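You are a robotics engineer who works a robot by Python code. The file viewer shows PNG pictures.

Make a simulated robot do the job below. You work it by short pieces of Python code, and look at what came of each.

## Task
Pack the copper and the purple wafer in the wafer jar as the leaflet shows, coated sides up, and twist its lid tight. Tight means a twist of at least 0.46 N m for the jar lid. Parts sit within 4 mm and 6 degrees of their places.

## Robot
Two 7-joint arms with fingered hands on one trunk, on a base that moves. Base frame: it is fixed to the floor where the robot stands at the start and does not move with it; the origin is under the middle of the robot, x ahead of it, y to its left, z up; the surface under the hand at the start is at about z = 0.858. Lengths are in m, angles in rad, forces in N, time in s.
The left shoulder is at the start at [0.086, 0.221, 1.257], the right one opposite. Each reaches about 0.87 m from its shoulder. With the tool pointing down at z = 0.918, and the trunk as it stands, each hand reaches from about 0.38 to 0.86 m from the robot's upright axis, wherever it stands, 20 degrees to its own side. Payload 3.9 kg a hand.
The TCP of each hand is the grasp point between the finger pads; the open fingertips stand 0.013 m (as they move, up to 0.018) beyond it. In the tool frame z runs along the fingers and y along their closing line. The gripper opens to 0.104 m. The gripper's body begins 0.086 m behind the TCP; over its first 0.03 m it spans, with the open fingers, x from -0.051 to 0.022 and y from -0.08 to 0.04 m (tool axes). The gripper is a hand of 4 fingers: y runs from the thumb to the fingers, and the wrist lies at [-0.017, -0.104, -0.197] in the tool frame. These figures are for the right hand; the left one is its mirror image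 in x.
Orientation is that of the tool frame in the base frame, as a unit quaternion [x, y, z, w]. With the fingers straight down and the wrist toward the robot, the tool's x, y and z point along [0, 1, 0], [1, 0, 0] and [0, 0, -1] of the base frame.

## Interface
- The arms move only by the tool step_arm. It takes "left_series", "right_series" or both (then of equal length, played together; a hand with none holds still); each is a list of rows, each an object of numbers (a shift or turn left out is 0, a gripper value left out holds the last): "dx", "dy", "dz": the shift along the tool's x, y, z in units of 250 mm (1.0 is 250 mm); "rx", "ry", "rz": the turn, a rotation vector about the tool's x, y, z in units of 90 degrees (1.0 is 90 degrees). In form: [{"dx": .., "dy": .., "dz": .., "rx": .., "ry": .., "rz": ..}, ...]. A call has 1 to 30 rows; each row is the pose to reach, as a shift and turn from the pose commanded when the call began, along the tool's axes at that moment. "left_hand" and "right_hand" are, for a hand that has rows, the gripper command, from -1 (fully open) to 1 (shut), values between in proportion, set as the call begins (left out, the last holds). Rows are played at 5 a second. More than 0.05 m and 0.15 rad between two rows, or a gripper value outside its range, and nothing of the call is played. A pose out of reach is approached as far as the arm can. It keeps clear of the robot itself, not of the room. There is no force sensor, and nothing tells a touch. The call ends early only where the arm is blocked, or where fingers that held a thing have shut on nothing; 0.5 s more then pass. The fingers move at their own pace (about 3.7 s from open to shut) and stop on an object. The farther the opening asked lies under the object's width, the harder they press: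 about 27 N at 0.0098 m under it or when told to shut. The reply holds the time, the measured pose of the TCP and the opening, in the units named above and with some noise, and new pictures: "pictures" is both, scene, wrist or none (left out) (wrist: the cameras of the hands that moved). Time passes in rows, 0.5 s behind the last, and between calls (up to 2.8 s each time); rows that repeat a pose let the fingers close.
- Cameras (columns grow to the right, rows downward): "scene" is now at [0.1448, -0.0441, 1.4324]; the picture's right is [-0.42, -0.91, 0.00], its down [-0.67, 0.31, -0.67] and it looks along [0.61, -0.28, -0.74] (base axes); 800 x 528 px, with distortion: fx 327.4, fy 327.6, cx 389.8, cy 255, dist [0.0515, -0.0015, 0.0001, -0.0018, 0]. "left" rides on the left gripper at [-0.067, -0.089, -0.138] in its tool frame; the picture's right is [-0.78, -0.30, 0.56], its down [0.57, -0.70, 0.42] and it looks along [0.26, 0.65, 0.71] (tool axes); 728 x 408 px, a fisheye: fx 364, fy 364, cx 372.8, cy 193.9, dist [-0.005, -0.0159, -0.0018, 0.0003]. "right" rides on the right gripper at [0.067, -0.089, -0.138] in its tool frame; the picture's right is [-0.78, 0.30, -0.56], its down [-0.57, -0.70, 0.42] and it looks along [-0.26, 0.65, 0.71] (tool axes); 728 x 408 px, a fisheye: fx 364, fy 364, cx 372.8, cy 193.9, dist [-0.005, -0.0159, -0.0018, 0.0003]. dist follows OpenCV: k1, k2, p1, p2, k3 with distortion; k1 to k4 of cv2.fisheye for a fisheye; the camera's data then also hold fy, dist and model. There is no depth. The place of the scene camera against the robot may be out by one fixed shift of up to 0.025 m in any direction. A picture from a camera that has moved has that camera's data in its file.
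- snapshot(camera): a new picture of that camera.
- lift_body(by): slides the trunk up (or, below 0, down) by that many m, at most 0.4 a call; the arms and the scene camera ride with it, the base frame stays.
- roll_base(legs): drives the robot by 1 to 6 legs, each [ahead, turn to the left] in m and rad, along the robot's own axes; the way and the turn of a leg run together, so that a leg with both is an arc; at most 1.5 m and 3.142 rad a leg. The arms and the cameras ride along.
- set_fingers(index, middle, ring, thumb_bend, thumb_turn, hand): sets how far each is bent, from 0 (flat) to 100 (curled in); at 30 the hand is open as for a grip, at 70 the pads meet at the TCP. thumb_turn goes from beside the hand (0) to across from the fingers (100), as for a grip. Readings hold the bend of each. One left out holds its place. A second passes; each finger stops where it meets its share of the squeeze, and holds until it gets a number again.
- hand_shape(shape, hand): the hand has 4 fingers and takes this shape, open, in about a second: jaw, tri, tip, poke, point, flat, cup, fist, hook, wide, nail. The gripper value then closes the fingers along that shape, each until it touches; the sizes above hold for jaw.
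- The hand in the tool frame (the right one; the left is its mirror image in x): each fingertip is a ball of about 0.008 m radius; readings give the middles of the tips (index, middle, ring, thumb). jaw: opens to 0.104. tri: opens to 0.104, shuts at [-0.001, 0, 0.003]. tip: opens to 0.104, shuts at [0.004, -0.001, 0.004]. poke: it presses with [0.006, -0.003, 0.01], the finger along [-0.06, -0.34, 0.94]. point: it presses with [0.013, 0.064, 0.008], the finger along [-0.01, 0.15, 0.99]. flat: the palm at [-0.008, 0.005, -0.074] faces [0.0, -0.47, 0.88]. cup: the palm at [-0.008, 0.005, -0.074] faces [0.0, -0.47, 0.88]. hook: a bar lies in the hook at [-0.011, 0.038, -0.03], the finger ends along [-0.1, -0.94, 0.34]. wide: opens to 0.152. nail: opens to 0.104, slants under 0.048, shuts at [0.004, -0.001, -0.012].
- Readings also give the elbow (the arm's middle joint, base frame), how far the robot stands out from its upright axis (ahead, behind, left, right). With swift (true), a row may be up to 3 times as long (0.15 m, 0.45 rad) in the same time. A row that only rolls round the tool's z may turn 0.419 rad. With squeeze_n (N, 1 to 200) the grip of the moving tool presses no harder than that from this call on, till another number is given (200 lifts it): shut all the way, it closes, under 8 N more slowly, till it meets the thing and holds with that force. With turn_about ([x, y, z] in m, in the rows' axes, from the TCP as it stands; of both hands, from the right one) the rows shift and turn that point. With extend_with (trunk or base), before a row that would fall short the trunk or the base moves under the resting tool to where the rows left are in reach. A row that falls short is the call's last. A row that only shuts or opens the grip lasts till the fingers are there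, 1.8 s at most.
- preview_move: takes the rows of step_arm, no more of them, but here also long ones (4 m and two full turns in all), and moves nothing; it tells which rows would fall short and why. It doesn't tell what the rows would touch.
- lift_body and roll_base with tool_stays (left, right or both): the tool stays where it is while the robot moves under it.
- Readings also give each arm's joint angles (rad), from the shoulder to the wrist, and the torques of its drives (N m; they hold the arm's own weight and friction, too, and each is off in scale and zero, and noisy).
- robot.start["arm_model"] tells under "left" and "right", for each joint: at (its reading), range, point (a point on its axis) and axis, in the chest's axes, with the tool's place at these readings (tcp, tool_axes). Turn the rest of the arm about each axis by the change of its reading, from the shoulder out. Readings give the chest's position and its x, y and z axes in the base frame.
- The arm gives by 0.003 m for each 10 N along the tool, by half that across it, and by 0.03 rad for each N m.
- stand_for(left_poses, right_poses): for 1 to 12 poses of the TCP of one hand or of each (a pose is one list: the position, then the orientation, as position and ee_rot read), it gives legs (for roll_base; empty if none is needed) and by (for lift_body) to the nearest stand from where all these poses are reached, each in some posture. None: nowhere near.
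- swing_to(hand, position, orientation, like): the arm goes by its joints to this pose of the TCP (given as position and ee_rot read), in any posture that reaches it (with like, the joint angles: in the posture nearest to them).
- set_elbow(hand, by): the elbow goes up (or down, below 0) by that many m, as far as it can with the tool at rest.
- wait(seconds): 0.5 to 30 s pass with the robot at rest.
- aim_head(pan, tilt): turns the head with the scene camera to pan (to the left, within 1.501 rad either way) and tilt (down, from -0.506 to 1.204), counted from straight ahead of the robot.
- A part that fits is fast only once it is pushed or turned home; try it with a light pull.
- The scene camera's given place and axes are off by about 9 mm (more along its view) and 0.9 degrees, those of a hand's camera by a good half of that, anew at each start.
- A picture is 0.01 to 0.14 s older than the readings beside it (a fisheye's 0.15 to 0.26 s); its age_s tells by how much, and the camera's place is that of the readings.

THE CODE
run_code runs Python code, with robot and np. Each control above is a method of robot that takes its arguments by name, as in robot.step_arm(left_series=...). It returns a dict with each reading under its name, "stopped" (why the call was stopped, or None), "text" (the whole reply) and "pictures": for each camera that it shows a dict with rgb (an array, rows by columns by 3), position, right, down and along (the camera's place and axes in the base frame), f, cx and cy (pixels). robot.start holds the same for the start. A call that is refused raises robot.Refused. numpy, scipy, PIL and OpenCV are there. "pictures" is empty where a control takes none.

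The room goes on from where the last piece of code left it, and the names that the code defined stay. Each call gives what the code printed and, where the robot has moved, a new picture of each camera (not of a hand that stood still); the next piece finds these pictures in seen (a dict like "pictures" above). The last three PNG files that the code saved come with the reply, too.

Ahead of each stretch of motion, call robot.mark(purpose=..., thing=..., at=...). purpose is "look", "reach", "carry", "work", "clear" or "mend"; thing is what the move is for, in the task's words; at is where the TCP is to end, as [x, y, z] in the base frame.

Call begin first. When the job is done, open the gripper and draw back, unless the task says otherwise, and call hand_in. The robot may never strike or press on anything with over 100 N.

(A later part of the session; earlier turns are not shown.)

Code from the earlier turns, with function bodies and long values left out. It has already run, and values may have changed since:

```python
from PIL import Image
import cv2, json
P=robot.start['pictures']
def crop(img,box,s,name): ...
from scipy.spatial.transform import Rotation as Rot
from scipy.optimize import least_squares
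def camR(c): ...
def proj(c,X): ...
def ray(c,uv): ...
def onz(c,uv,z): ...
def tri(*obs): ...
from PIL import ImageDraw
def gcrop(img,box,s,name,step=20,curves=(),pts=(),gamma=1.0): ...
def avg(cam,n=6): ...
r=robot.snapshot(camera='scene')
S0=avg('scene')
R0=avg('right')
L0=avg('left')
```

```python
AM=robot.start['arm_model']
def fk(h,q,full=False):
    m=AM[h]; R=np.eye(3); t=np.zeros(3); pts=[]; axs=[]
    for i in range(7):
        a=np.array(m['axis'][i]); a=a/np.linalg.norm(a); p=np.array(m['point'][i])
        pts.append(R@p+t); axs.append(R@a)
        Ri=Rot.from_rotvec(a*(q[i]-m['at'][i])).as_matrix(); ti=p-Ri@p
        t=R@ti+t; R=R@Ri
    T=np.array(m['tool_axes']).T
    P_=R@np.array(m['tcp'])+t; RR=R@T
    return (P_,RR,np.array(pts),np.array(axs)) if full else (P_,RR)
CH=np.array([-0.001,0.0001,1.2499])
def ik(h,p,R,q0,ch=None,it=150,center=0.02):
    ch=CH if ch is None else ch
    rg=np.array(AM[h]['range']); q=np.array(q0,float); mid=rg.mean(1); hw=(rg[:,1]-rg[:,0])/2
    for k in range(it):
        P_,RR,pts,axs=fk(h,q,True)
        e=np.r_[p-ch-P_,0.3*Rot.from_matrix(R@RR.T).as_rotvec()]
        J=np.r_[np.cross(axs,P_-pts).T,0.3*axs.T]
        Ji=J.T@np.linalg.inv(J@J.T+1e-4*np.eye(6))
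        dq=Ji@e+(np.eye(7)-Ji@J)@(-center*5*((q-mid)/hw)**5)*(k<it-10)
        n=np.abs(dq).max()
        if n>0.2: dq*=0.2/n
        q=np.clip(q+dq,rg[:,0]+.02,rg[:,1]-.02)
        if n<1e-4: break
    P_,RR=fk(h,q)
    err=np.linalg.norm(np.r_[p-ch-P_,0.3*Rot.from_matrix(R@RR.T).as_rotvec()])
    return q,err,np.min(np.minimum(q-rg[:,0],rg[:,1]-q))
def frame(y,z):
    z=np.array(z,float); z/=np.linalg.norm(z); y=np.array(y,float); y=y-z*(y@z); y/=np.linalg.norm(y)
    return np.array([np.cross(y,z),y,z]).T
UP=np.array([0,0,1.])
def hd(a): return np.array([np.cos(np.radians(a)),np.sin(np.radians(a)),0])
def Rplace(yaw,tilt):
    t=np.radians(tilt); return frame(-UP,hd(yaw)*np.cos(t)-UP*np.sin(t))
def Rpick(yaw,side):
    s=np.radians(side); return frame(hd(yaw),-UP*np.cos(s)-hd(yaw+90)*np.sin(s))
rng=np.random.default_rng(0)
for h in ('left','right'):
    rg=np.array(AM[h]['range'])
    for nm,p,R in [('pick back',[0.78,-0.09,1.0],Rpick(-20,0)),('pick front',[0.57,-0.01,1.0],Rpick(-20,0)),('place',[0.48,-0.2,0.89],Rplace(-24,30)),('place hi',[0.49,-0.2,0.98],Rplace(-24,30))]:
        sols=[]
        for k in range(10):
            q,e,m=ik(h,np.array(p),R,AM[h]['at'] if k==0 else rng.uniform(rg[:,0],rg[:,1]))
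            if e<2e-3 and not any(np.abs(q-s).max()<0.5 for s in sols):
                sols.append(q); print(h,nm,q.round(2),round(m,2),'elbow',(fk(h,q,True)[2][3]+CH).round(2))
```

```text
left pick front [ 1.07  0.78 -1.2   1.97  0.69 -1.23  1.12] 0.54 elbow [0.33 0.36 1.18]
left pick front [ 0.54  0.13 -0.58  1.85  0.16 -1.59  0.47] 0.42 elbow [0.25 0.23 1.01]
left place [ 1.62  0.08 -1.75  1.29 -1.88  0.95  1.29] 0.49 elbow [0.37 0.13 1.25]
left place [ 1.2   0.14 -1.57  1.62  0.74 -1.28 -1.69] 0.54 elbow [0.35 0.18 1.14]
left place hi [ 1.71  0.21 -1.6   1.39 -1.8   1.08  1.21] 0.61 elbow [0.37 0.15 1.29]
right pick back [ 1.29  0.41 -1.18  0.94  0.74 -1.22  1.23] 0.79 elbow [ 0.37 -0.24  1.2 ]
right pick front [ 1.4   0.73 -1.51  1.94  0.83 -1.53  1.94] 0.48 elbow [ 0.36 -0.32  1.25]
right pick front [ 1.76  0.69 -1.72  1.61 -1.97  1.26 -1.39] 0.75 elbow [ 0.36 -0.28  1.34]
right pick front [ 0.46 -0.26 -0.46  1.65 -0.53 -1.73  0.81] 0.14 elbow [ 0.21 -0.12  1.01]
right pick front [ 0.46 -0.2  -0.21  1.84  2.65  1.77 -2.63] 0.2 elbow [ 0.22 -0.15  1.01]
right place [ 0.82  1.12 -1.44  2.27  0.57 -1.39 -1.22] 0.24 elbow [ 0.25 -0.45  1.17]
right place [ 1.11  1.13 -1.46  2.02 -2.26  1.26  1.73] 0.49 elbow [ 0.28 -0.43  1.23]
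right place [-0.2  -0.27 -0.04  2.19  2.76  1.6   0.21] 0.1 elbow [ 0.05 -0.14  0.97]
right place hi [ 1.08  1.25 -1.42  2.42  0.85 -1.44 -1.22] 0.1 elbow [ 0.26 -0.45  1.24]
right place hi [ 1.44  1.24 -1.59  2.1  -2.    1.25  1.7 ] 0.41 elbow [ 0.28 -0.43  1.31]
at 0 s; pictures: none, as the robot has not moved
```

```python
from scipy.ndimage import map_coordinates, gaussian_filter
PAR=dict(z0=0.858, rx=0.57, ry=0.0, ryaw=-20., pitch=0.042, 
  Rw=0.075,Rp=0.075,Rr=0.075,Rri=0.067,tp=0.006,tr=0.003,
  jx=0.545,jy=-0.23,Rf=0.088,tf=0.004,Ri=0.078,tw=0.004,hw=0.028,jyaw=-24.,gap=16.,
  lx=0.46,ly=-0.41,Rl=0.087,hl=0.03,lyaw=-32.,bl=0.048,bw=0.008,bh=0.022)
SIG=dict(z0=0.002,ryaw=10,jyaw=10,gap=10,lyaw=20,Rw=0.001)
for i in range(6):
    PAR['dz%d'%i]=0.945; PAR['du%d'%i]=0.; PAR['dv%d'%i]=0.; PAR['ln%d'%i]=0.
    SIG['du%d'%i]=0.0005; SIG['dv%d'%i]=0.0005; SIG['ln%d'%i]=1.5
for cn,sp,sr in (('scene',0.015,0.012),('right',0.004,0.007),('left',0.004,0.007)):
    for j in range(6):
        PAR['%s%d'%(cn,j)]=0.; SIG['%s%d'%(cn,j)]=sp if j<3 else sr
PRI=dict(PAR)
VIEW={'S0':('scene',S0),'R0':('right',R0),'L0':('left',L0)}
def corr(cn,c,p=None):
    p=p or PAR; R=camR(c); d=np.array([p['%s%d'%(cn,j)] for j in range(6)])
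    c2=dict(c); c2['position']=c['position']+d[:3]@R; R2=Rot.from_rotvec(d[3:]).as_matrix().T@R
    c2['right'],c2['down'],c2['along']=R2; return c2
def V(n,p=None):
    p=p or PAR; c=corr(*VIEW[n],p)
    if n+'_0' in p: c=corr(n+'_',c,p)
    return c
def circ(c,e1,e2,r,a0=0,a1=360,n=120):
    a=np.radians(np.linspace(a0,a1,n)); return c+r*(np.outer(np.cos(a),e1)+np.outer(np.sin(a),e2))
def discpose(i,p=None):
    p=p or PAR; u=hd(p['ryaw']); v=hd(p['ryaw']+90); l=np.radians(p['ln%d'%i])
    c=np.array([p['rx'],p['ry'],p['dz%d'%i]])+u*(i*p['pitch']+p['du%d'%i])+v*p['dv%d'%i]
    return c,u*np.cos(l)-UP*np.sin(l),UP*np.cos(l)+u*np.sin(l),v
X_=np.array([1.,0,0]);Y_=np.array([0,1.,0])
def feat(f,p=None):
    p=p or PAR; k=f[0]
    if callable(k): return k(p,*f[1:])
    if k=='disc':   # i, side(-1 front,+1 back), inner
        i,s=f[1],f[2]; c,n,w,v=discpose(i,p); t=[0.001,0.001,p['tr'],p['tr'],p['tp'],p['tp']][i]
        r=[p['Rw'],p['Rw'],p['Rr'],p['Rr'],p['Rp'],p['Rp']][i]
        if len(f)>3: r=p['Rri']
        return circ(c+n*s*t/2,w,v,r,-180,180)
    J=np.array([p['jx'],p['jy'],p['z0']]); Lc=np.array([p['lx'],p['ly'],p['z0']])
    e1,e2=hd(p['jyaw']),hd(p['jyaw']+90)
    if k=='floor': return circ(J+UP*p['tf']*f[1],e1,e2,p['Rf'],-180,180)
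    if k=='wall': return circ(J+UP*(p['hw'] if f[2] else p['tf']),e1,e2,p['Ri']+p['tw']*f[1],-180,180)
    if k=='wc': # gap index, sign, outer, top
        return (J+UP*(p['hw'] if f[4] else p['tf'])+hd(p['jyaw']+90*f[1]+f[2]*p['gap'])*(p['Ri']+p['tw']*f[3]))[None]
    if k=='lid': return circ(Lc+UP*p['hl']*f[1],e1,e2,p['Rl'],-180,180)
    if k=='bar': return (Lc+UP*(p['hl']+p['bh']*f[3])+hd(p['lyaw'])*p['bl']*f[1]+hd(p['lyaw']+90)*p['bw']*f[2])[None]
    if k=='pt': return np.array([[p[f[1]+a] for a in 'xyz']])
    if k=='fix': return np.array([f[1]])
def cdist(C,pts):
    A=C[:-1];B=C[1:];D=B-A;L2=(D**2).sum(1)+1e-12
    W=pts[:,None]-A[None]; t=np.clip((W*D).sum(2)/L2,0,1); E=W-t[...,None]*D; d=np.linalg.norm(E,axis=2); j=d.argmin(1); I=np.arange(len(pts))
    return d[I,j]*np.sign(D[j,0]*W[I,j,1]-D[j,1]*W[I,j,0])
OBS=[]
def resid(p,obs,split=False):
    cams={n:V(n,p) for n in set(o[0] for o in obs)}; out=[]
    for n,f,pts,sg in obs:
        C=proj(cams[n],feat(f,p))
        out.append(((C-pts).ravel() if len(C)==1 else cdist(C,pts))/(1 if split else sg))
    return out if split else np.concatenate(out)
def solve(keys=None,obs=None,show=True):
    obs=obs or OBS; keys=keys or list(PAR); sg=np.array([SIG.get(k,0.03) for k in keys]); pr=np.array([PRI[k] for k in keys])
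    def F(x):
        p=dict(PAR); p.update(zip(keys,pr+x*sg)); r=resid(p,obs); r=np.sign(r)*np.sqrt(2*2.25*(np.sqrt(1+r*r/2.25)-1)); return np.r_[r,x]
    s=least_squares(F,(np.array([PAR[k] for k in keys])-pr)/sg,diff_step=None,x_scale='jac',max_nfev=25)
    PAR.update(zip(keys,pr+s.x*sg)); sd=np.sqrt(np.diag(np.linalg.inv(s.jac.T@s.jac)))*sg
    if show: print('cost',round(s.cost,1),'n',len(s.fun)); print('; '.join('%s %.4f(%.4f)'%(k,PAR[k],d) for k,d in zip(keys,sd) if '_' not in k))
def addpt(name,X):
    for a,x in zip('xyz',X): PAR[name+a]=x; PRI[name+a]=x; SIG[name+a]=0.1
def Z(box,s,L): return np.array(L,float).reshape(-1,2)/s+np.array(box)-0.5
man={('S0',(205,170),7):{5:[(298,220),(330,145),(400,95),(500,75),(600,90),(700,145),(770,225),(790,285)],4:[(272,320),(300,240),(380,185),(490,162),(600,180),(700,240),(765,315),(785,375)],3:[(240,420),(265,340),(340,288),(460,263),(580,282),(690,340),(755,415),(775,470)],2:[(203,530),(225,460),(310,398),(440,372),(560,388),(670,440),(745,520),(766,575)],1:[(168,640),(190,575),(260,530),(500,509),(600,540),(690,595),(750,670)],0:[(124,770),(150,705),(220,660),(500,632),(600,665),(690,725),(742,800),(160,865),(250,925),(400,970),(500,978),(600,960)]},
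('L0',(470,0),4):{5:[(66,280),(90,195),(160,115),(250,68),(340,55),(430,82),(495,145)],4:[(102,390),(125,300),(200,215),(300,163),(400,148),(500,178),(565,245)],3:[(143,540),(165,450),(250,355),(360,290),(470,268),(570,290),(635,360)],2:[(181,670),(210,575),(300,490),(420,428),(550,403),(660,430),(712,510)],1:[(220,830),(250,750),(340,685),(650,577),(740,595),(781,660),(300,905)],0:[(257,1005),(300,930),(400,865),(740,760),(820,770),(851,810),(810,880),(700,960),(560,1025),(400,1062),(300,1050)]},
('R0',(0,0),5):{5:[(1265,0),(1278,80),(1265,170),(1245,230)],4:[(1108,0),(1124,110),(1115,220),(1085,295)],3:[(920,0),(940,150),(938,260),(922,345)],2:[(718,0),(745,140),(757,290),(748,400)],1:[(492,0),(530,150),(552,300),(556,450),(375,20),(375,160),(400,320),(465,490)],0:[(265,10),(305,180),(345,400),(370,560),(220,60),(228,230),(262,430),(310,570)]}}
MAN=[]
for (n,b,s),d in man.items():
    for i,L in d.items(): MAN.append((n,('disc',i,1),Z(b,s,L),1.0))
sj=lambda L:Z((335,225),7,L); rj=lambda L:Z((90,150),6,L); rl=lambda L:Z((220,290),6,L); lj=lambda L:Z((470,0),4,L)
MAN+=[('S0',('floor',1),sj([(300,210),(360,203),(425,205),(640,325),(664,410),(98,410),(112,350)]),1.),
('S0',('floor',0),sj([(130,535),(220,620),(370,661),(520,625),(630,530)]),1.),
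('R0',('floor',1),rj([(250,215),(330,165),(420,133),(820,250),(890,325),(945,410),(930,880),(840,985),(700,1055),(560,1076),(400,1040),(250,945),(130,800),(78,620)]),1.),
('L0',('floor',1),lj([(1020,423),(980,432),(880,620),(900,730),(960,830),(1020,895)]),1.),
('S0',('lid',1),sj([(755,260),(790,170),(880,108),(990,88),(1130,115),(1260,200),(1322,320),(1280,440),(1100,507),(930,470),(800,370)]),1.),
('S0',('lid',0),sj([(790,440),(900,530),(1070,571),(1200,540)]),1.),
('R0',('lid',1),rl([(830,212),(700,135),(550,107),(380,145),(240,240),(150,380),(115,550),(130,690),(1005,600),(997,690)]),1.)]
PTS=[('S0',('wc',0,1,0,0),sj([287,240]),1.),('S0',('wc',0,-1,0,0),sj([434,229]),1.),('S0',('wc',0,-1,1,1),sj([436,160]),1.),('S0',('wc',3,1,0,0),sj([600,329]),1.),('S0',('wc',1,-1,0,0),sj([147,364]),1.),('S0',('wc',1,-1,1,1),sj([125,310]),1.),('S0',('wc',3,1,1,1),sj([617,272]),1.),('S0',('wc',2,-1,1,0),sj([318,627]),1.),('S0',('wc',2,1,1,0),sj([493,610]),1.),
('R0',('wc',1,-1,0,0),rj([432,183]),1.),('R0',('wc',1,-1,1,1),rj([443,96]),1.),('R0',('wc',0,1,0,0),rj([778,269]),1.),('R0',('wc',0,1,1,1),rj([817,193]),1.),('R0',('wc',0,-1,0,0),rj([923,468]),1.),('R0',('wc',0,-1,1,1),rj([976,408]),1.),('R0',('wc',3,1,0,0),rj([897,826]),1.),('R0',('wc',1,1,1,1),rj([212,224]),1.),('R0',('wc',2,-1,0,0),rj([146,677]),1.),
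('L0',('wc',0,1,1,1),lj([966,424]),1.),('L0',('wc',1,-1,1,0),lj([905,655]),1.5),
('S0',('bar',-1,1,1),sj([1060,346]),1.),('S0',('bar',-1,-1,1),sj([1114,342]),1.),('S0',('bar',-1,1,0),sj([1052,391]),1.),('S0',('bar',-1,-1,0),sj([1103,388]),1.),('S0',('bar',1,1,1),sj([985,131]),1.),('S0',('bar',1,-1,1),sj([1030,127]),1.)]
for nm,ob in {'lfBL_':[('S0',(345.0,250)),('R0',(211,136)),('L0',(656.5,113.8))],'lfBR_':[('S0',(517.5,237.5)),('R0',(420.5,390))],'rkFL_':[('S0',(216.7,303)),('L0',(528.3,283)),('R0',(26.5,25.5))]}.items():
    addpt(nm,tri(*[(VIEW[n][1],uv) for n,uv in ob])[0])
    for n,uv in ob: PTS.append((n,('pt',nm),np.array([uv],float),1.))
OBS=MAN+PTS
import time; t=time.time(); solve(); print(time.time()-t)
for o,r in zip(OBS,resid(PAR,OBS,True)): 
    if np.abs(r).max()>1.0: print(o[0],o[1],r.round(1))
```

```text
cost 27.2 n 333
z0 0.8580(0.0019); rx 0.5704(0.0033); ry -0.0079(0.0032); ryaw -20.0550(0.3049); pitch 0.0443(0.0008); Rw 0.0749(0.0006); Rp 0.0753(0.0009); Rr 0.0752(0.0008); Rri 0.0670(0.0300); tp 0.0090(0.0062); tr 0.0021(0.0035); jx 0.5398(0.0034); jy -0.2359(0.0034); Rf 0.0876(0.0008); tf 0.0009(0.0024); Ri 0.0771(0.0009); tw 0.0025(0.0009); hw 0.0298(0.0024); jyaw -20.2273(0.3781); gap 18.1946(0.2559); lx 0.4762(0.0035); ly -0.4277(0.0041); Rl 0.0842(0.0009); hl 0.0315(0.0024); lyaw -20.4751(1.2952); bl 0.0431(0.0012); bw 0.0075(0.0009); bh 0.0214(0.0019); dz0 0.9449(0.0027); du0 0.0001(0.0005); dv0 -0.0000(0.0004); ln0 0.0392(0.3817); dz1 0.9421(0.0028); du1 -0.0001(0.0005); dv1 0.0002(0.0004); ln1 0.0669(0.4947); dz2 0.9434(0.0029); du2 -0.0000(0.0005); dv2 -0.0001(0.0004); ln2 0.2111(0.9997); dz3 0.9427(0.0030); du3 0.0000(0.0005); dv3 -0.0003(0.0004); ln3 -0.0852(1.1220); dz4 0.9425(0.0030); du4 -0.0001(0.0005); dv4 0.0001(0.0004); ln4 0.2478(1.2420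); dz5 0.9424(0.0031); du5 0.0001(0.0005); dv5 0.0002(0.0004); ln5 0.1315(1.2846); scene0 0.0100(0.0050); scene1 0.0007(0.0043); scene2 0.0087(0.0043); scene3 0.0034(0.0060); scene4 0.0002(0.0065); scene5 0.0149(0.0047); right0 -0.0017(0.0031); right1 0.0014(0.0029); right2 -0.0010(0.0027); right3 0.0021(0.0050); right4 0.0046(0.0047); right5 -0.0001(0.0047); left0 -0.0018(0.0033); left1 -0.0016(0.0029); left2 0.0003(0.0027); left3 -0.0065(0.0049); left4 0.0016(0.0055); left5 -0.0037(0.0045)
4.758084535598755
S0 ('disc', 1, 1) [ 0.   1.1  0.3 -0.4 -0.8 -0.8  0.2]
L0 ('disc', 3, 1) [ 0.  -1.1 -1.4 -0.1  0.4  0.  -0.1]
L0 ('disc', 1, 1) [-0.2  1.4 -1.2 -0.6 -0.1  0.7  0. ]
L0 ('disc', 0, 1) [-0.6  1.1  0.7 -0.4 -0.2  0.6 -0.8 -1.3 -0.2  1.1 -0.1]
R0 ('disc', 5, 1) [-1.1  0.6  0.2  0.3]
R0 ('disc', 0, 1) [-0.9 -0.2 -0.1  0.3 -0.5 -0.3  0.8  1.1]
R0 ('floor', 1) [-0.6 -0.   0.6 -0.7 -1.  -1.  -0.2  0.7  0.4  0.6 -0.2 -0.8  0.1 -0.3]
L0 ('floor', 1) [ 0.   0.5 -0.   0.5 -0.2  1. ]
at 0 s; pictures: none, as the robot has not moved
```

```python
def edges(n,f,rngs,w=2.5,thr=4,step=3,gam=0.6,sm=0.6):
    c=V(n); img=255*(c['rgb']/255.)**gam; img=np.stack([gaussian_filter(img[...,k],sm) for k in range(3)],2)
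    C=proj(c,feat(f)); ang=np.linspace(-180,180,len(C)); out=[]
    for a0,a1 in rngs:
        for a in np.arange(a0,a1+.1,step):
            a=(a+180)%360-180
            g=lambda a:np.array([np.interp(a,ang,C[:,0],period=360),np.interp(a,ang,C[:,1],period=360)])
            p=g(a); t=g(a+2)-g(a-2); t/=np.linalg.norm(t); nr=np.array([-t[1],t[0]])
            if not(3<p[0]<img.shape[1]-4 and 3<p[1]<img.shape[0]-4): continue
            s=np.arange(-w-.5,w+.51,0.1); prof=0
            for o in (-.7,0,.7):
                Q=p+np.outer(s,nr)+o*t
                prof=prof+np.stack([map_coordinates(img[...,k],[Q[:,1],Q[:,0]],order=1) for k in range(3)],1)/3
            G=np.linalg.norm(prof[10:]-prof[:-10],axis=1); G=gaussian_filter(G,4,mode='nearest'); j=G.argmax()
            if G[j]>thr and 1<j<len(G)-2: out.append(p+nr*s[j+5])
    return (n,f,np.array(out).reshape(-1,2),1.2)
E0=[]
for i in (2,3,4,5):
    E0+=[edges('S0',('disc',i,1),[(-70,50)],step=5,w=1.5),edges('L0',('disc',i,1),[(-55,60)],step=5,w=2),edges('R0',('disc',i,1),[(-85,-10)],step=5,w=2)]
for i in (4,5):
    E0+=[edges('L0',('disc',i,-1),[(-25,50)],step=5),edges('R0',('disc',i,-1),[(-85,-10)],step=5,w=3)]
for i in (2,3):
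    E0+=[edges('S0',('disc',i,-1,1),[(-60,50)],step=5,w=2),edges('L0',('disc',i,-1,1),[(-55,70)],step=5)]
E0+=[edges('R0',('disc',3,-1,1),[(-85,-10)],step=5),edges('R0',('disc',2,-1,1),[(-85,-70)],step=5),edges('L0',('disc',3,-1),[(175,215)],step=5),edges('R0',('disc',2,-1),[(150,215)],step=5)]
E0+=[edges('S0',('disc',0,1),[(-85,-22),(22,85),(110,140),(170,200)],step=5,w=2),edges('L0',('disc',0,1),[(-90,-22),(22,90),(110,140),(170,200),(220,250)],step=5,w=2),edges('R0',('disc',0,1),[(-85,-22),(110,230)],step=5,w=2),
 edges('S0',('disc',1,1),[(-85,-22),(22,75)],step=5,w=2),edges('L0',('disc',1,1),[(-90,-22),(22,90)],step=5,w=2),edges('R0',('disc',1,1),[(-85,-50),(150,215)],step=5,w=2)]
E0+=[edges('S0',('floor',1),[(-5,14),(75,105),(-105,-65)],step=5,w=2),edges('S0',('floor',0),[(110,250)],step=5,w=2),edges('R0',('floor',1),[(-12,12),(78,102),(165,282)],step=5,w=2),edges('L0',('floor',1),[(-5,12),(70,140)],step=5,w=2),
 edges('S0',('lid',1),[(-110,80),(120,230)],step=6,w=2),edges('S0',('lid',0),[(100,215)],step=6,w=2),edges('R0',('lid',1),[(25,170)],step=5,w=2)]
E0=[e for e in E0 if len(e[2])]
PRI['z0']=0.858; SIG['z0']=0.001
OBS=E0+PTS; solve()
for o,r in zip(OBS,resid(PAR,OBS,True)): 
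    if np.sqrt((r**2).mean())>0.6: print(o[0],o[1],len(r),r.mean().round(2),r.std().round(2))
def pose(r,h): return np.array(r[h+'_position']),Rot.from_quat(r[h+'_ee_rot']).as_matrix()
def tips(r,h):
    p,R=pose(r,h); return p+np.array(r[h+'_fingertips'])@R.T
def ball(c,X,r=0.008):
    d=X-c['position']; d/=np.linalg.norm(d); e1=np.cross(d,[0.3,0.2,1]); e1/=np.linalg.norm(e1); return proj(c,circ(X,e1,np.cross(d,e1),r,n=40))
st=robot.start
c=V('S0'); gcrop(c['rgb'],(400,90,560,230),8,'a.png',0,[ball(c,t) for t in tips(st,'right')],gamma=.6)
c=V('R0'); gcrop(c['rgb'],(280,80,620,408),4,'b.png',0,[ball(c,t) for t in tips(st,'right')],gamma=.6)
c=V('S0'); gcrop(c['rgb'],(0,120,160,290),7,'c.png',0,[ball(c,t) for t in tips(st,'left')],gamma=.6)
U=hd(-20);W=hd(70)
def uv_(X): X=np.atleast_2d(X); return np.c_[X@U,X@W,X[:,2]]
print('table edge',uv_(onz(V('S0'),sj([(200,729),(700,683),(1390,633)]),0.858)))
print('jar',uv_([PAR['jx'],PAR['jy'],0]),'lid',uv_([PAR['lx'],PAR['ly'],0]),'discs',uv_([discpose(i)[0] for i in range(6)]))
print('leaflet',uv_(feat(('pt','lfBL_'))),uv_(feat(('pt','lfBR_'))))
```

```text
cost 49.5 n 832
z0 0.8580(0.0010); rx 0.5691(0.0032); ry -0.0083(0.0031); ryaw -20.0434(0.2878); pitch 0.0441(0.0004); Rw 0.0748(0.0005); Rp 0.0745(0.0010); Rr 0.0751(0.0009); Rri 0.0660(0.0007); tp 0.0097(0.0004); tr 0.0022(0.0009); jx 0.5386(0.0033); jy -0.2359(0.0033); Rf 0.0877(0.0007); tf 0.0013(0.0017); Ri 0.0770(0.0008); tw 0.0022(0.0009); hw 0.0311(0.0019); jyaw -20.1999(0.3743); gap 18.2423(0.2552); lx 0.4754(0.0035); ly -0.4275(0.0039); Rl 0.0842(0.0007); hl 0.0321(0.0014); lyaw -20.3272(1.2823); bl 0.0429(0.0012); bw 0.0075(0.0009); bh 0.0223(0.0016); dz0 0.9451(0.0019); du0 0.0000(0.0004); dv0 0.0000(0.0003); ln0 0.4207(0.2972); dz1 0.9438(0.0020); du1 -0.0004(0.0004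); dv1 -0.0001(0.0003); ln1 -0.3939(0.3940); dz2 0.9454(0.0021); du2 0.0004(0.0004); dv2 -0.0002(0.0003); ln2 -0.9460(0.4385); dz3 0.9447(0.0021); du3 0.0002(0.0004); dv3 0.0001(0.0003); ln3 -0.4712(0.5653); dz4 0.9453(0.0024); du4 -0.0001(0.0004); dv4 0.0001(0.0004); ln4 -0.6466(0.9735); dz5 0.9455(0.0025); du5 -0.0002(0.0005); dv5 0.0000(0.0004); ln5 -0.8083(1.0871); scene0 0.0090(0.0047); scene1 0.0011(0.0036); scene2 0.0074(0.0041); scene3 0.0040(0.0049); scene4 0.0018(0.0059); scene5 0.0131(0.0042); right0 -0.0016(0.0031); right1 0.0013(0.0029); right2 -0.0008(0.0026); right3 0.0010(0.0051); right4 0.0026(0.0044); right5 -0.0013(0.0047); left0 -0.0018(0.0032); left1 -0.0015(0.0028); left2 0.0003(0.0026); left3 -0.0061(0.0045); left4 0.0041(0.0052); left5 -0.0036(0.0044)
S0 ('disc', 2, 1) 2 -0.56 0.67
S0 ('disc', 3, 1) 9 -0.93 0.71
R0 ('disc', 3, -1, 1) 2 2.89 0.04
R0 ('disc', 2, -1, 1) 3 2.27 0.09
R0 ('disc', 2, -1) 8 0.09 1.15
L0 ('disc', 0, 1) 45 -0.04 0.7
R0 ('disc', 1, 1) 14 0.18 0.65
S0 ('wc', 1, -1, 0, 0) 2 0.14 0.72
table edge [[ 0.4833  0.0231  0.858 ]
 [ 0.4834 -0.1178  0.858 ]
 [ 0.4806 -0.3154  0.858 ]]
jar [[ 0.5868 -0.0374  0.    ]] lid [[ 0.593  -0.2391  0.    ]] discs [[0.5376 0.1869 0.9451]
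 [0.5813 0.1868 0.9438]
 [0.6262 0.1866 0.9454]
 [0.6702 0.1868 0.9447]
 [0.714  0.1868 0.9453]
 [0.758  0.1867 0.9455]]
leaflet [[0.6977 0.057  0.8587]] [[ 0.6947 -0.363   0.8594]]
at 0 s; pictures: a.png, b.png, c.png
```

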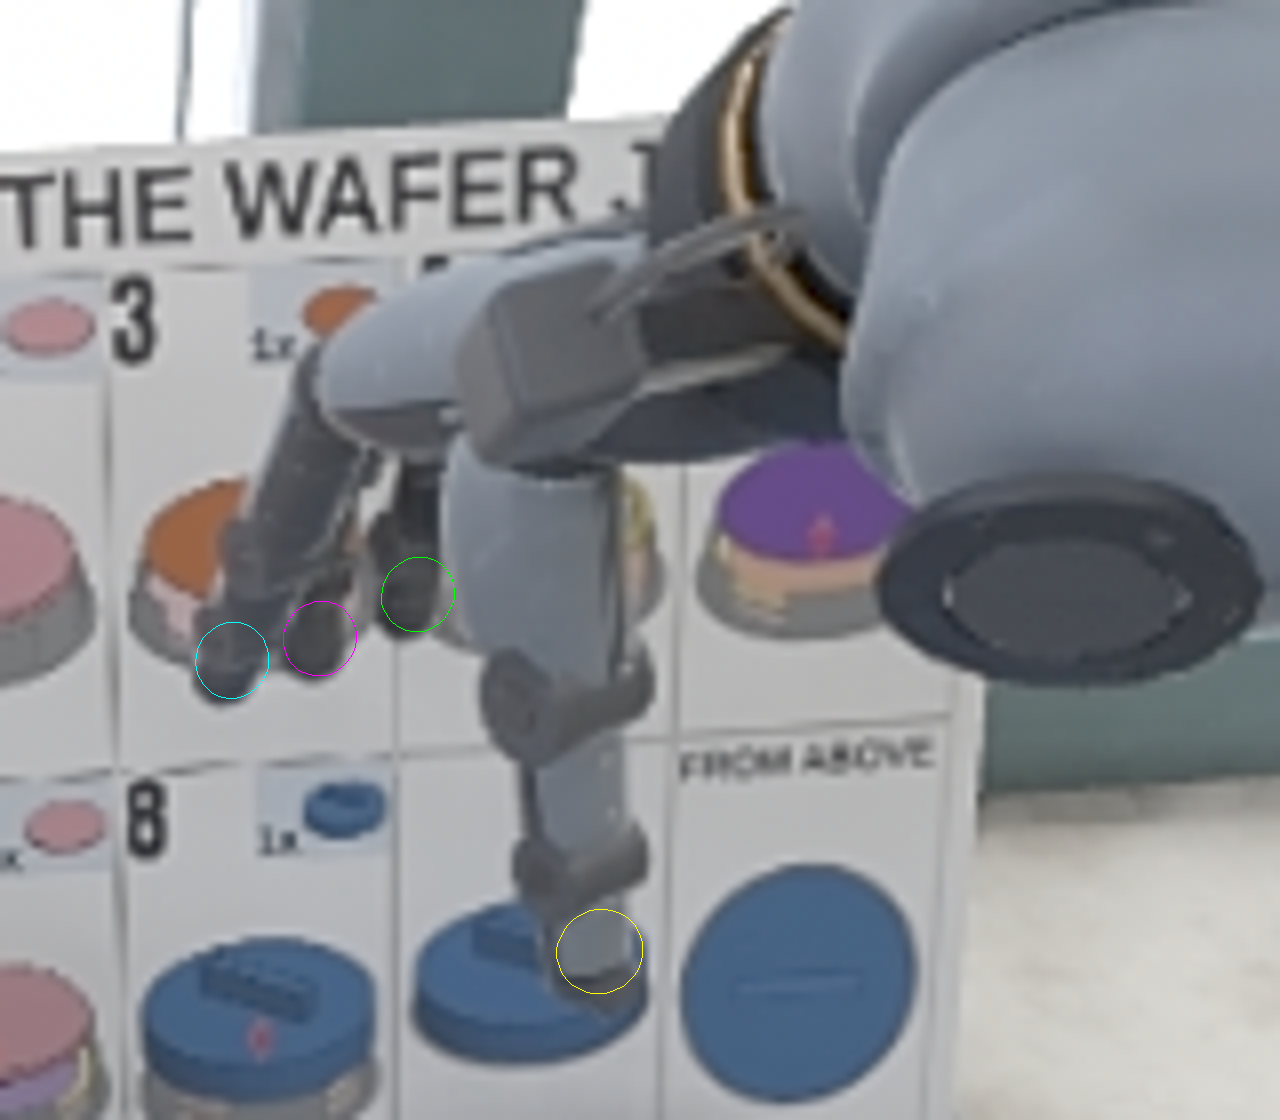

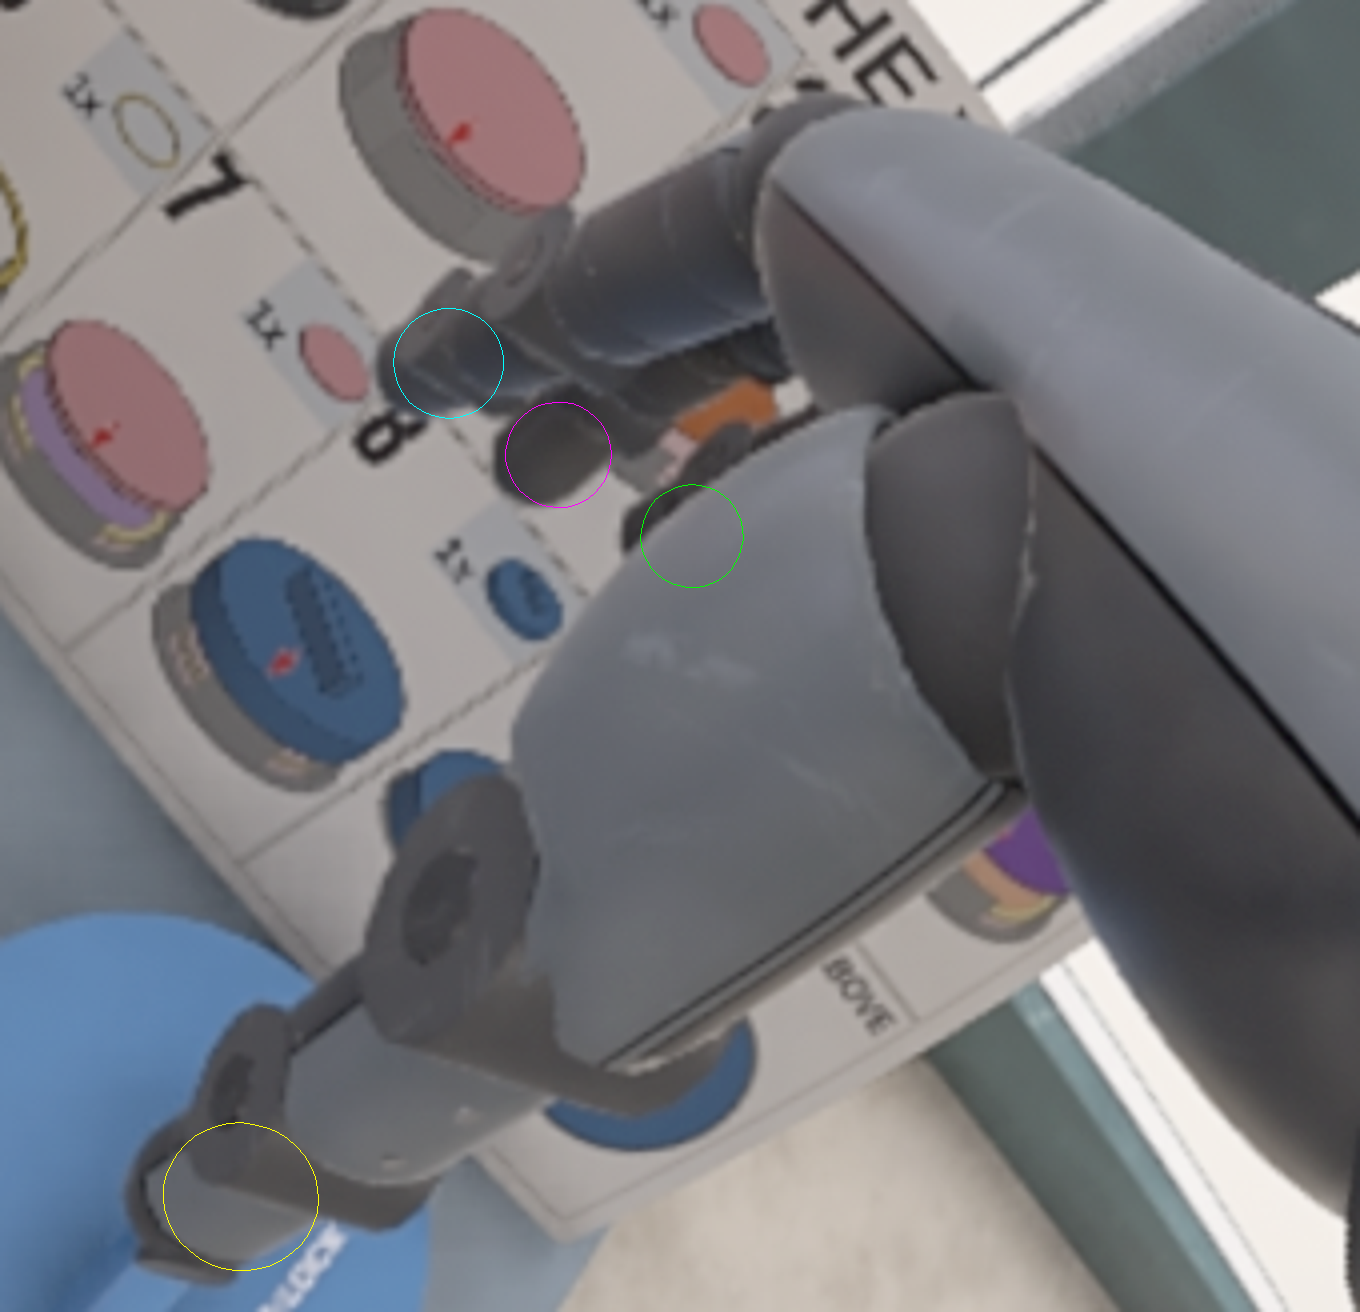

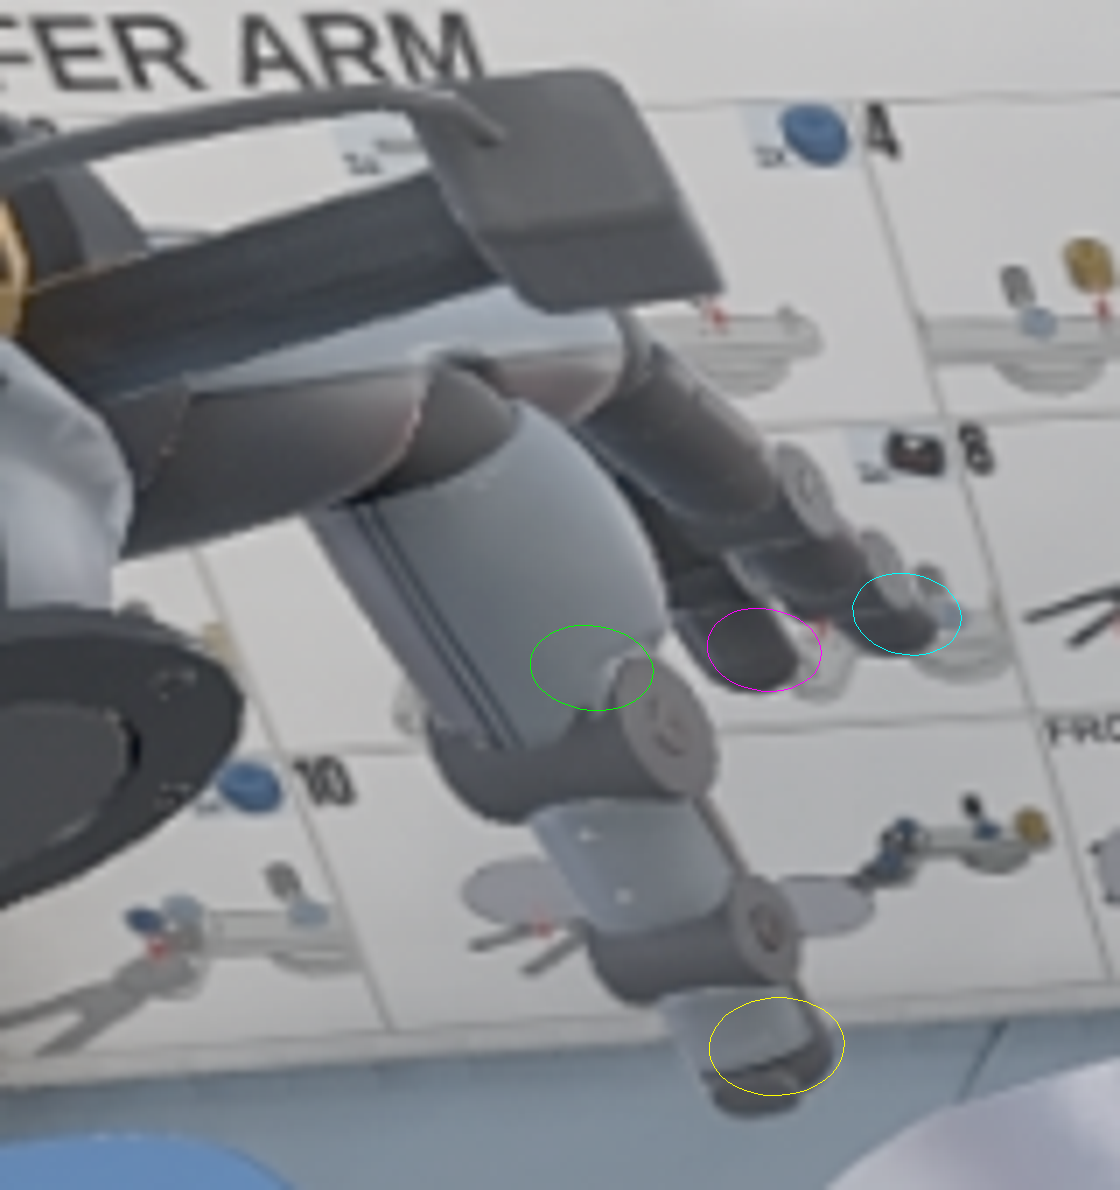

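```python
from scipy.spatial.transform import Slerp
def T(u,v,z): return U*u+W*v+UP*z
c=V('S0')
print('leaflet TL', uv_(tri((V('S0'),(332,112)),(V('R0'),(362,-12)))[0]))
print('leaflet row line left', uv_(tri((V('S0'),(325+113/6,95+573/6)),(V('R0'),(200+275/3,188/3)))[0]))
# finger knuckles in the tool frame (right hand; left mirrored)
def intool(c,r,h,mirror=False):
    p,R=pose(r,h); c2=dict(c); c2['position']=(c['position']-p)@R
    for k in ('right','down','along'): c2[k]=c[k]@R
    if mirror:
        for k in ('position','right','down','along'): c2[k]=c2[k]*np.array([-1,1,1])
    return c2
cA=intool(V('R0'),st,'right'); cB=intool(V('S0'),st,'right'); cC=intool(V('S0'),st,'left',True)
def onx(c,uv,x):
    r=ray(c,uv); t=(x-c['position'][0])/r[:,0]; return c['position']+r*t[:,None]
print('PIP',tri((cA,(412,143.3)),(cB,(428.5,157.6)),(cC,(114.5,188.8))),onx(cA,(412,143.3),0.021))
print('DIP',tri((cA,(390.8,152)),(cB,(425.4,167)),(cC,(125.2,199.5))),onx(cA,(390.8,152),0.02))
for dz in (0,0.06,0.12):
  for al in (10,18,25):
    ch=CH+UP*dz; q=np.array(st['right_joint angles']); out=[]
    keys=[(T(.714,.187,1.01),Rpick(-20,0)),(T(.714,.187,1.17),Rpick(-20,0))]
    for p,R in keys: q,e,m=ik('right',p,R,q,ch)
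    Ra=keys[-1][1]; Rb=Rplace(-20,al); rv=Rot.from_matrix(Rb@Ra.T).as_rotvec()
    if rv[2]<0: rv=rv*(1-2*np.pi/np.linalg.norm(rv))
    ms=[]
    for s in np.linspace(0,1,11):
        q,e,m=ik('right',keys[-1][0]*(1-s)+s*T(.52,-.037,.97),Rot.from_rotvec(rv*s).as_matrix()@Ra,q,ch); ms.append((round(m,2),round(e,3)))
    qh=q.copy()
    q,e,m=ik('right',T(.49,-.037,.89),Rb,q,ch)
    print(dz,al,min(ms),qh.round(2),q.round(2),round(e,3))
```

```text
leaflet TL [[0.8167 0.0509 1.1055]]
leaflet row line left [[0.765  0.0457 0.9797]]
PIP (array([ 0.0186,  0.0506, -0.0312]), [array([ 5.3, -1.1]), array([0.9, 0.4]), array([3.4, 0.4])]) [[ 0.021   0.0474 -0.0309]]
DIP (array([ 0.0191,  0.0574, -0.0103]), [array([4.2, 1.7]), array([0.7, 0.1]), array([ 3.4, -0.4])]) [[ 0.02    0.0618 -0.0056]]
0 10 (np.float64(0.08), np.float64(0.0)) [ 0.61  1.17 -1.33  2.43  0.1  -1.57 -1.27] [ 0.2   0.92 -1.17  2.24 -0.24 -1.5  -1.43] 0.0
0 18 (np.float64(0.04), np.float64(0.0)) [ 0.79  1.25 -1.39  2.47  0.38 -1.5  -1.24] [ 0.45  1.06 -1.32  2.32  0.07 -1.5  -1.3 ] 0.0
0 25 (np.float64(0.03), np.float64(0.0)) [ 0.9   1.3  -1.39  2.48  0.61 -1.44 -1.26] [ 0.61  1.14 -1.38  2.36  0.3  -1.45 -1.26] 0.0
0.06 10 (np.float64(0.25), np.float64(0.0)) [ 0.43  1.05 -1.28  2.27 -0.07 -1.49 -1.32] [ 0.13  0.83 -1.17  2.05 -0.34 -1.37 -1.4 ] 0.0
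0.06 18 (np.float64(0.19), np.float64(0.0)) [ 0.61  1.14 -1.36  2.33  0.2  -1.45 -1.27] [ 0.32  0.95 -1.29  2.14 -0.06 -1.4  -1.33] 0.0
0.06 25 (np.float64(0.16), np.float64(0.0)) [ 0.73  1.19 -1.39  2.35  0.43 -1.4  -1.28] [ 0.47  1.03 -1.36  2.19  0.17 -1.37 -1.3 ] 0.0
0.12 10 (np.float64(0.43), np.float64(0.0)) [ 0.29  0.93 -1.24  2.08 -0.2  -1.38 -1.35] [ 0.08  0.74 -1.17  1.83 -0.43 -1.24 -1.36] 0.0
0.12 18 (np.float64(0.36), np.float64(0.0)) [ 0.46  1.02 -1.33  2.15  0.06 -1.37 -1.31] [ 0.23  0.84 -1.27  1.93 -0.17 -1.27 -1.34] 0.0
0.12 25 (np.float64(0.32), np.float64(0.0)) [ 0.58  1.08 -1.37  2.19  0.28 -1.34 -1.31] [ 0.36  0.91 -1.33  1.99  0.06 -1.27 -1.33] 0.0
at 0 s; pictures: none, as the robot has not moved
```

```python
pL,RL=pose(st,'left'); cLt=intool(L0,st,'left'); cRt=intool(R0,st,'right')
print('left table edge',uv_(onz(V('S0'),[(100,362),(50,440),(5,515)],0.858)))
def leftview(cam,target,px,roll):
    d=ray(cLt,px)[0]; v=target-cam; v/=np.linalg.norm(v)
    A=frame(cLt['down'],d); B=frame(-UP,v)@Rot.from_euler('z',roll,degrees=True).as_matrix()
    R=B@A.T; return cam-R@cLt['position'],R
ch=CH+UP*0.1
for cam in (T(.40,.30,.96),T(.33,.25,.97)):
  for roll in range(-180,180,30):
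    p,R=leftview(cam,T(.53,-.037,.89),(570,200),roll)
    q=np.array(st['left_joint angles']); sl=Slerp([0,1],Rot.from_matrix([RL,R])); mm=9
    for s in np.linspace(0,1,8):
        q,e,m=ik('left',(pL+UP*.1)*(1-s)+p*s,sl(s).as_matrix(),q,ch); mm=min(mm,m)
    pts=fk('left',q,True)[2]+ch
    print(roll,'rot',round(np.degrees(Rot.from_matrix(R@RL.T).magnitude())),'tcp',uv_(p).round(2),'z',uv_(R[:,2]).round(2),'y',uv_(R[:,1]).round(2),'wrist',uv_(pts[5]).round(2),'elb',uv_(pts[3]).round(2),round(mm,2),round(e,3))
```

```text
left table edge [[0.4701 0.4845 0.858 ]
 [0.3509 0.494  0.858 ]
 [0.266  0.4958 0.858 ]]
-180 rot 153 tcp [[0.37 0.12 0.96]] z [[ 0.45 -0.86  0.23]] y [[-0.46 -0.44 -0.77]] wrist [[0.32 0.34 1.01]] elb [[-0.    0.42  1.13]] 0.31 0.0
-150 rot 129 tcp [[0.36 0.13 0.91]] z [[ 0.25 -0.94  0.23]] y [[-0.07 -0.25 -0.97]] wrist [[0.31 0.34 0.97]] elb [[-0.02  0.39  1.11]] 0.31 0.0
-120 rot 107 tcp [[0.38 0.15 0.87]] z [[ 0.06 -0.99  0.12]] y [[ 0.38 -0.09 -0.92]] wrist [[0.31 0.35 0.94]] elb [[-0.    0.37  1.09]] 0.31 0.0
-90 rot 88 tcp [[0.42 0.17 0.84]] z [[-0.05 -1.   -0.07]] y [[ 0.76  0.   -0.65]] wrist [[0.34 0.36 0.91]] elb [[0.03 0.34 1.08]] 0.3 0.0
-60 rot 74 tcp [[0.46 0.19 0.84]] z [[-0.07 -0.96 -0.28]] y [[ 0.97 -0.   -0.22]] wrist [[0.37 0.38 0.9 ]] elb [[0.07 0.32 1.09]] 0.3 0.0
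-30 rot 70 tcp [[0.51 0.2  0.86]] z [[ 0.02 -0.88 -0.47]] y [[ 0.96 -0.1   0.24]] wrist [[0.41 0.39 0.91]] elb [[0.12 0.31 1.1 ]] 0.3 0.0
0 rot 77 tcp [[0.53 0.2  0.9 ]] z [[ 0.19 -0.8  -0.57]] y [[ 0.73 -0.27  0.62]] wrist [[0.43 0.4  0.94]] elb [[0.15 0.37 1.15]] 0.28 0.0
30 rot 92 tcp [[0.54 0.19 0.95]] z [[ 0.39 -0.72 -0.57]] y [[ 0.34 -0.46  0.82]] wrist [[0.44 0.39 0.98]] elb [[0.14 0.39 1.15]] 0.26 0.0
60 rot 112 tcp [[0.52 0.18 0.99]] z [[ 0.58 -0.67 -0.47]] y [[-0.1  -0.63  0.77]] wrist [[0.44 0.38 1.01]] elb [[0.12 0.4  1.15]] 0.23 0.0
90 rot 134 tcp [[0.49 0.16 1.02]] z [[ 0.69 -0.66 -0.28]] y [[-0.48 -0.72  0.5 ]] wrist [[0.41 0.37 1.04]] elb [[0.08 0.41 1.13]] 0.18 0.0
120 rot 158 tcp [[0.44 0.14 1.02]] z [[ 0.71 -0.7  -0.06]] y [[-0.7  -0.71  0.08]] wrist [[0.38 0.35 1.05]] elb [[0.05 0.42 1.13]] 0.13 0.0
150 rot 177 tcp [[0.4  0.13 1.  ]] z [[ 0.62 -0.78  0.12]] y [[-0.69 -0.61 -0.39]] wrist [[0.34 0.34 1.03]] elb [[0.03 0.45 1.16]] 0.31 0.0
-180 rot 160 tcp [[0.34 0.07 0.97]] z [[ 0.65 -0.74  0.2 ]] y [[-0.35 -0.52 -0.78]] wrist [[0.24 0.26 1.02]] elb [[0.01 0.47 1.18]] 0.31 0.0
-150 rot 135 tcp [[0.33 0.08 0.92]] z [[ 0.47 -0.86  0.2 ]] y [[-0.02 -0.23 -0.97]] wrist [[0.23 0.27 0.98]] elb [[-0.1   0.34  1.09]] 0.26 0.0
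-120 rot 111 tcp [[0.35 0.1  0.88]] z [[ 0.3  -0.95  0.09]] y [[ 0.37  0.03 -0.93]] wrist [[0.23 0.28 0.95]] elb [[-0.08  0.36  1.09]] 0.24 0.0
-90 rot 89 tcp [[0.38 0.13 0.85]] z [[ 0.18 -0.98 -0.1 ]] y [[ 0.73  0.2  -0.66]] wrist [[0.25 0.3  0.92]] elb [[-0.04  0.38  1.1 ]] 0.24 0.0
-60 rot 72 tcp [[0.42 0.16 0.85]] z [[ 0.16 -0.94 -0.31]] y [[ 0.94  0.23 -0.24]] wrist [[0.28 0.32 0.92]] elb [[0.06 0.44 1.16]] 0.25 0.0
-30 rot 63 tcp [[0.46 0.18 0.87]] z [[ 0.22 -0.84 -0.49]] y [[0.97 0.12 0.23]] wrist [[0.31 0.34 0.93]] elb [[0.05 0.43 1.14]] 0.25 0.0
0 rot 67 tcp [[0.48 0.19 0.91]] z [[ 0.36 -0.71 -0.6 ]] y [[ 0.79 -0.11  0.6 ]] wrist [[0.34 0.35 0.95]] elb [[0.04 0.42 1.13]] 0.25 0.0
30 rot 81 tcp [[0.49 0.18 0.95]] z [[ 0.54 -0.59 -0.6 ]] y [[ 0.46 -0.39  0.8 ]] wrist [[0.35 0.35 0.99]] elb [[0.03 0.4  1.12]] 0.22 0.0
60 rot 101 tcp [[0.48 0.16 1.  ]] z [[ 0.71 -0.5  -0.49]] y [[ 0.06 -0.65  0.75]] wrist [[0.35 0.34 1.02]] elb [[0.01 0.38 1.1 ]] 0.18 0.0
90 rot 124 tcp [[0.45 0.13 1.02]] z [[ 0.83 -0.47 -0.31]] y [[-0.29 -0.83  0.48]] wrist [[0.33 0.32 1.05]] elb [[-0.01  0.38  1.1 ]] 0.13 0.0
120 rot 149 tcp [[0.41 0.1  1.03]] z [[ 0.85 -0.51 -0.09]] y [[-0.51 -0.86  0.06]] wrist [[0.3  0.29 1.06]] elb [[-0.03  0.39  1.1 ]] 0.09 0.0
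150 rot 174 tcp [[0.37 0.08 1.01]] z [[ 0.79 -0.61  0.09]] y [[-0.53 -0.75 -0.4 ]] wrist [[0.27 0.27 1.05]] elb [[0.19 0.46 1.33]] 0.07 0.0
at 0 s; pictures: none, as the robot has not moved
```

```python
LAST=dict(st)
def upd(r,h='right',quiet=False):
    LAST.update({k:v for k,v in r.items() if k!='pictures'})
    if not quiet:
        p,R=pose(LAST,h)
        print('t',LAST['clock'],'stopped',r['stopped'],'| uvz',uv_(p)[0],'z',uv_(R[:,2])[0],'y',uv_(R[:,1])[0],'gap',LAST[h+'_finger_gap'],'bend',LAST[h+'_bend'])
        print('   q',LAST[h+'_joint angles'],'tq',LAST[h+'_joint torques']); print('   tips',LAST[h+'_fingertips'])
    return r
robot.mark(purpose='reach',thing='first pink pad',at=list(map(float,T(.714,.187,1.008))))
r=upd(robot.lift_body(by=0.1)); print(r['text'])
r=upd(robot.hand_shape(shape='tri',hand='right'))
ST={}
def grab(tag,cams=('scene','right','left'),n=4):
    for cn in cams:
        nm=cn[0].upper()+str(tag); VIEW[nm]=(cn,avg(cn,n)); ST[nm]=dict(LAST)
        for j in range(6):
            k='%s_%d'%(nm,j); PAR[k]=PRI[k]=0.; SIG[k]=0.0004 if j<3 else 0.0012
grab(1)
def allcurves(n,discs=range(6)):
    c=V(n); return [proj(c,feat(f)) for f in [('disc',i,1) for i in discs]+[('floor',1),('wall',0,1),('lid',1)]]
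c=V('S1'); gcrop(c['rgb'],(320,110,540,300),6,'a.png',0)
c=V('R1'); gcrop(c['rgb'],(0,0,400,408),3,'b.png',0,allcurves('R1'),gamma=.7)
```

```text
t 1.8 stopped None | uvz [ 0.5909 -0.1466  1.1986] z [-0.0018  0.0008 -1.    ] y [ 0.9402  0.3407 -0.0014] gap 0.1037 bend [30.0, 30.0, 30.0, 30.0, 98.0]
   q [0.656, 2.037, -0.754, 2.37, 1.304, -0.757, 0.939] tq [8.96, 9.39, 8.59, -2.63, -1.07, 0.45, 0.07]
   tips [[0.0119, 0.0594, 0.0029], [-0.0109, 0.0599, 0.0043], [-0.034, 0.0598, 0.0004], [-0.0004, -0.0599, 0.0007]]
clock: 1.8
left_position: [0.5702, 0.1289, 1.2308]
left_ee_rot: [0.708, 0.706, -0.001, -0.001]
left_finger_gap: 0.1039
left_shape: jaw
left_bend: [30.0, 30.0, 30.0, 30.0, 98.0]
left_fingertips: [[-0.0127, 0.0595, 0.0031], [0.0112, 0.0602, 0.0042], [0.0357, 0.0604, 0.0001], [-0.0002, -0.0601, 0.0007]]
left_joint angles: [0.93, 0.981, -0.698, 2.162, 0.859, -1.642, 1.122]
left_joint torques: [14.5, 5.3, 8.43, 1.31, -1.35, 0.21, -0.06]
left_elbow: [0.2902, 0.4159, 1.2857]
right_position: [0.5051, -0.3399, 1.1986]
right_ee_rot: [0.708, 0.707, 0.0, -0.001]
right_finger_gap: 0.1037
right_shape: jaw
right_bend: [30.0, 30.0, 30.0, 30.0, 98.0]
right_fingertips: [[0.0119, 0.0594, 0.0029], [-0.0109, 0.0599, 0.0043], [-0.034, 0.0598, 0.0004], [-0.0004, -0.0599, 0.0007]]
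right_joint angles: [0.656, 2.037, -0.754, 2.37, 1.304, -0.757, 0.939]
right_joint torques: [8.96, 9.39, 8.59, -2.63, -1.07, 0.45, 0.07]
right_elbow: [0.0826, -0.4875, 1.4728]
trunk travel left (down, up): [-0.802, 0.138]
robot x, y, heading: [-0.0009, -0.0014, -0.002]
stands out: [0.648, 0.235, 0.491, 0.566]
chest position: [-0.0007, -0.0008, 1.3485]
chest axes: [[1.0, 0.0, -0.0003], [0.0, 1.0, 0.0001], [0.0003, -0.0001, 1.0]]
head pan, tilt: [-0.436, 0.834]
t 2.7 stopped None | uvz [ 0.5922 -0.1471  1.1993] z [ 0.0008  0.0018 -1.    ] y [0.9402 0.3407 0.0014] gap 0.1039 bend [30.0, 30.0, 92.0, 30.0, 98.0]
   q [0.658, 2.039, -0.752, 2.37, 1.306, -0.757, 0.937] tq [8.45, 9.14, 8.18, -2.84, -1.15, 0.45, 0.11]
   tips [[0.0119, 0.0594, 0.0029], [-0.0109, 0.0599, 0.0043], [-0.03, -0.0079, -0.0491], [-0.0004, -0.0599, 0.0007]]
at 3 s; pictures: scene, right, left, a.png, b.png
```

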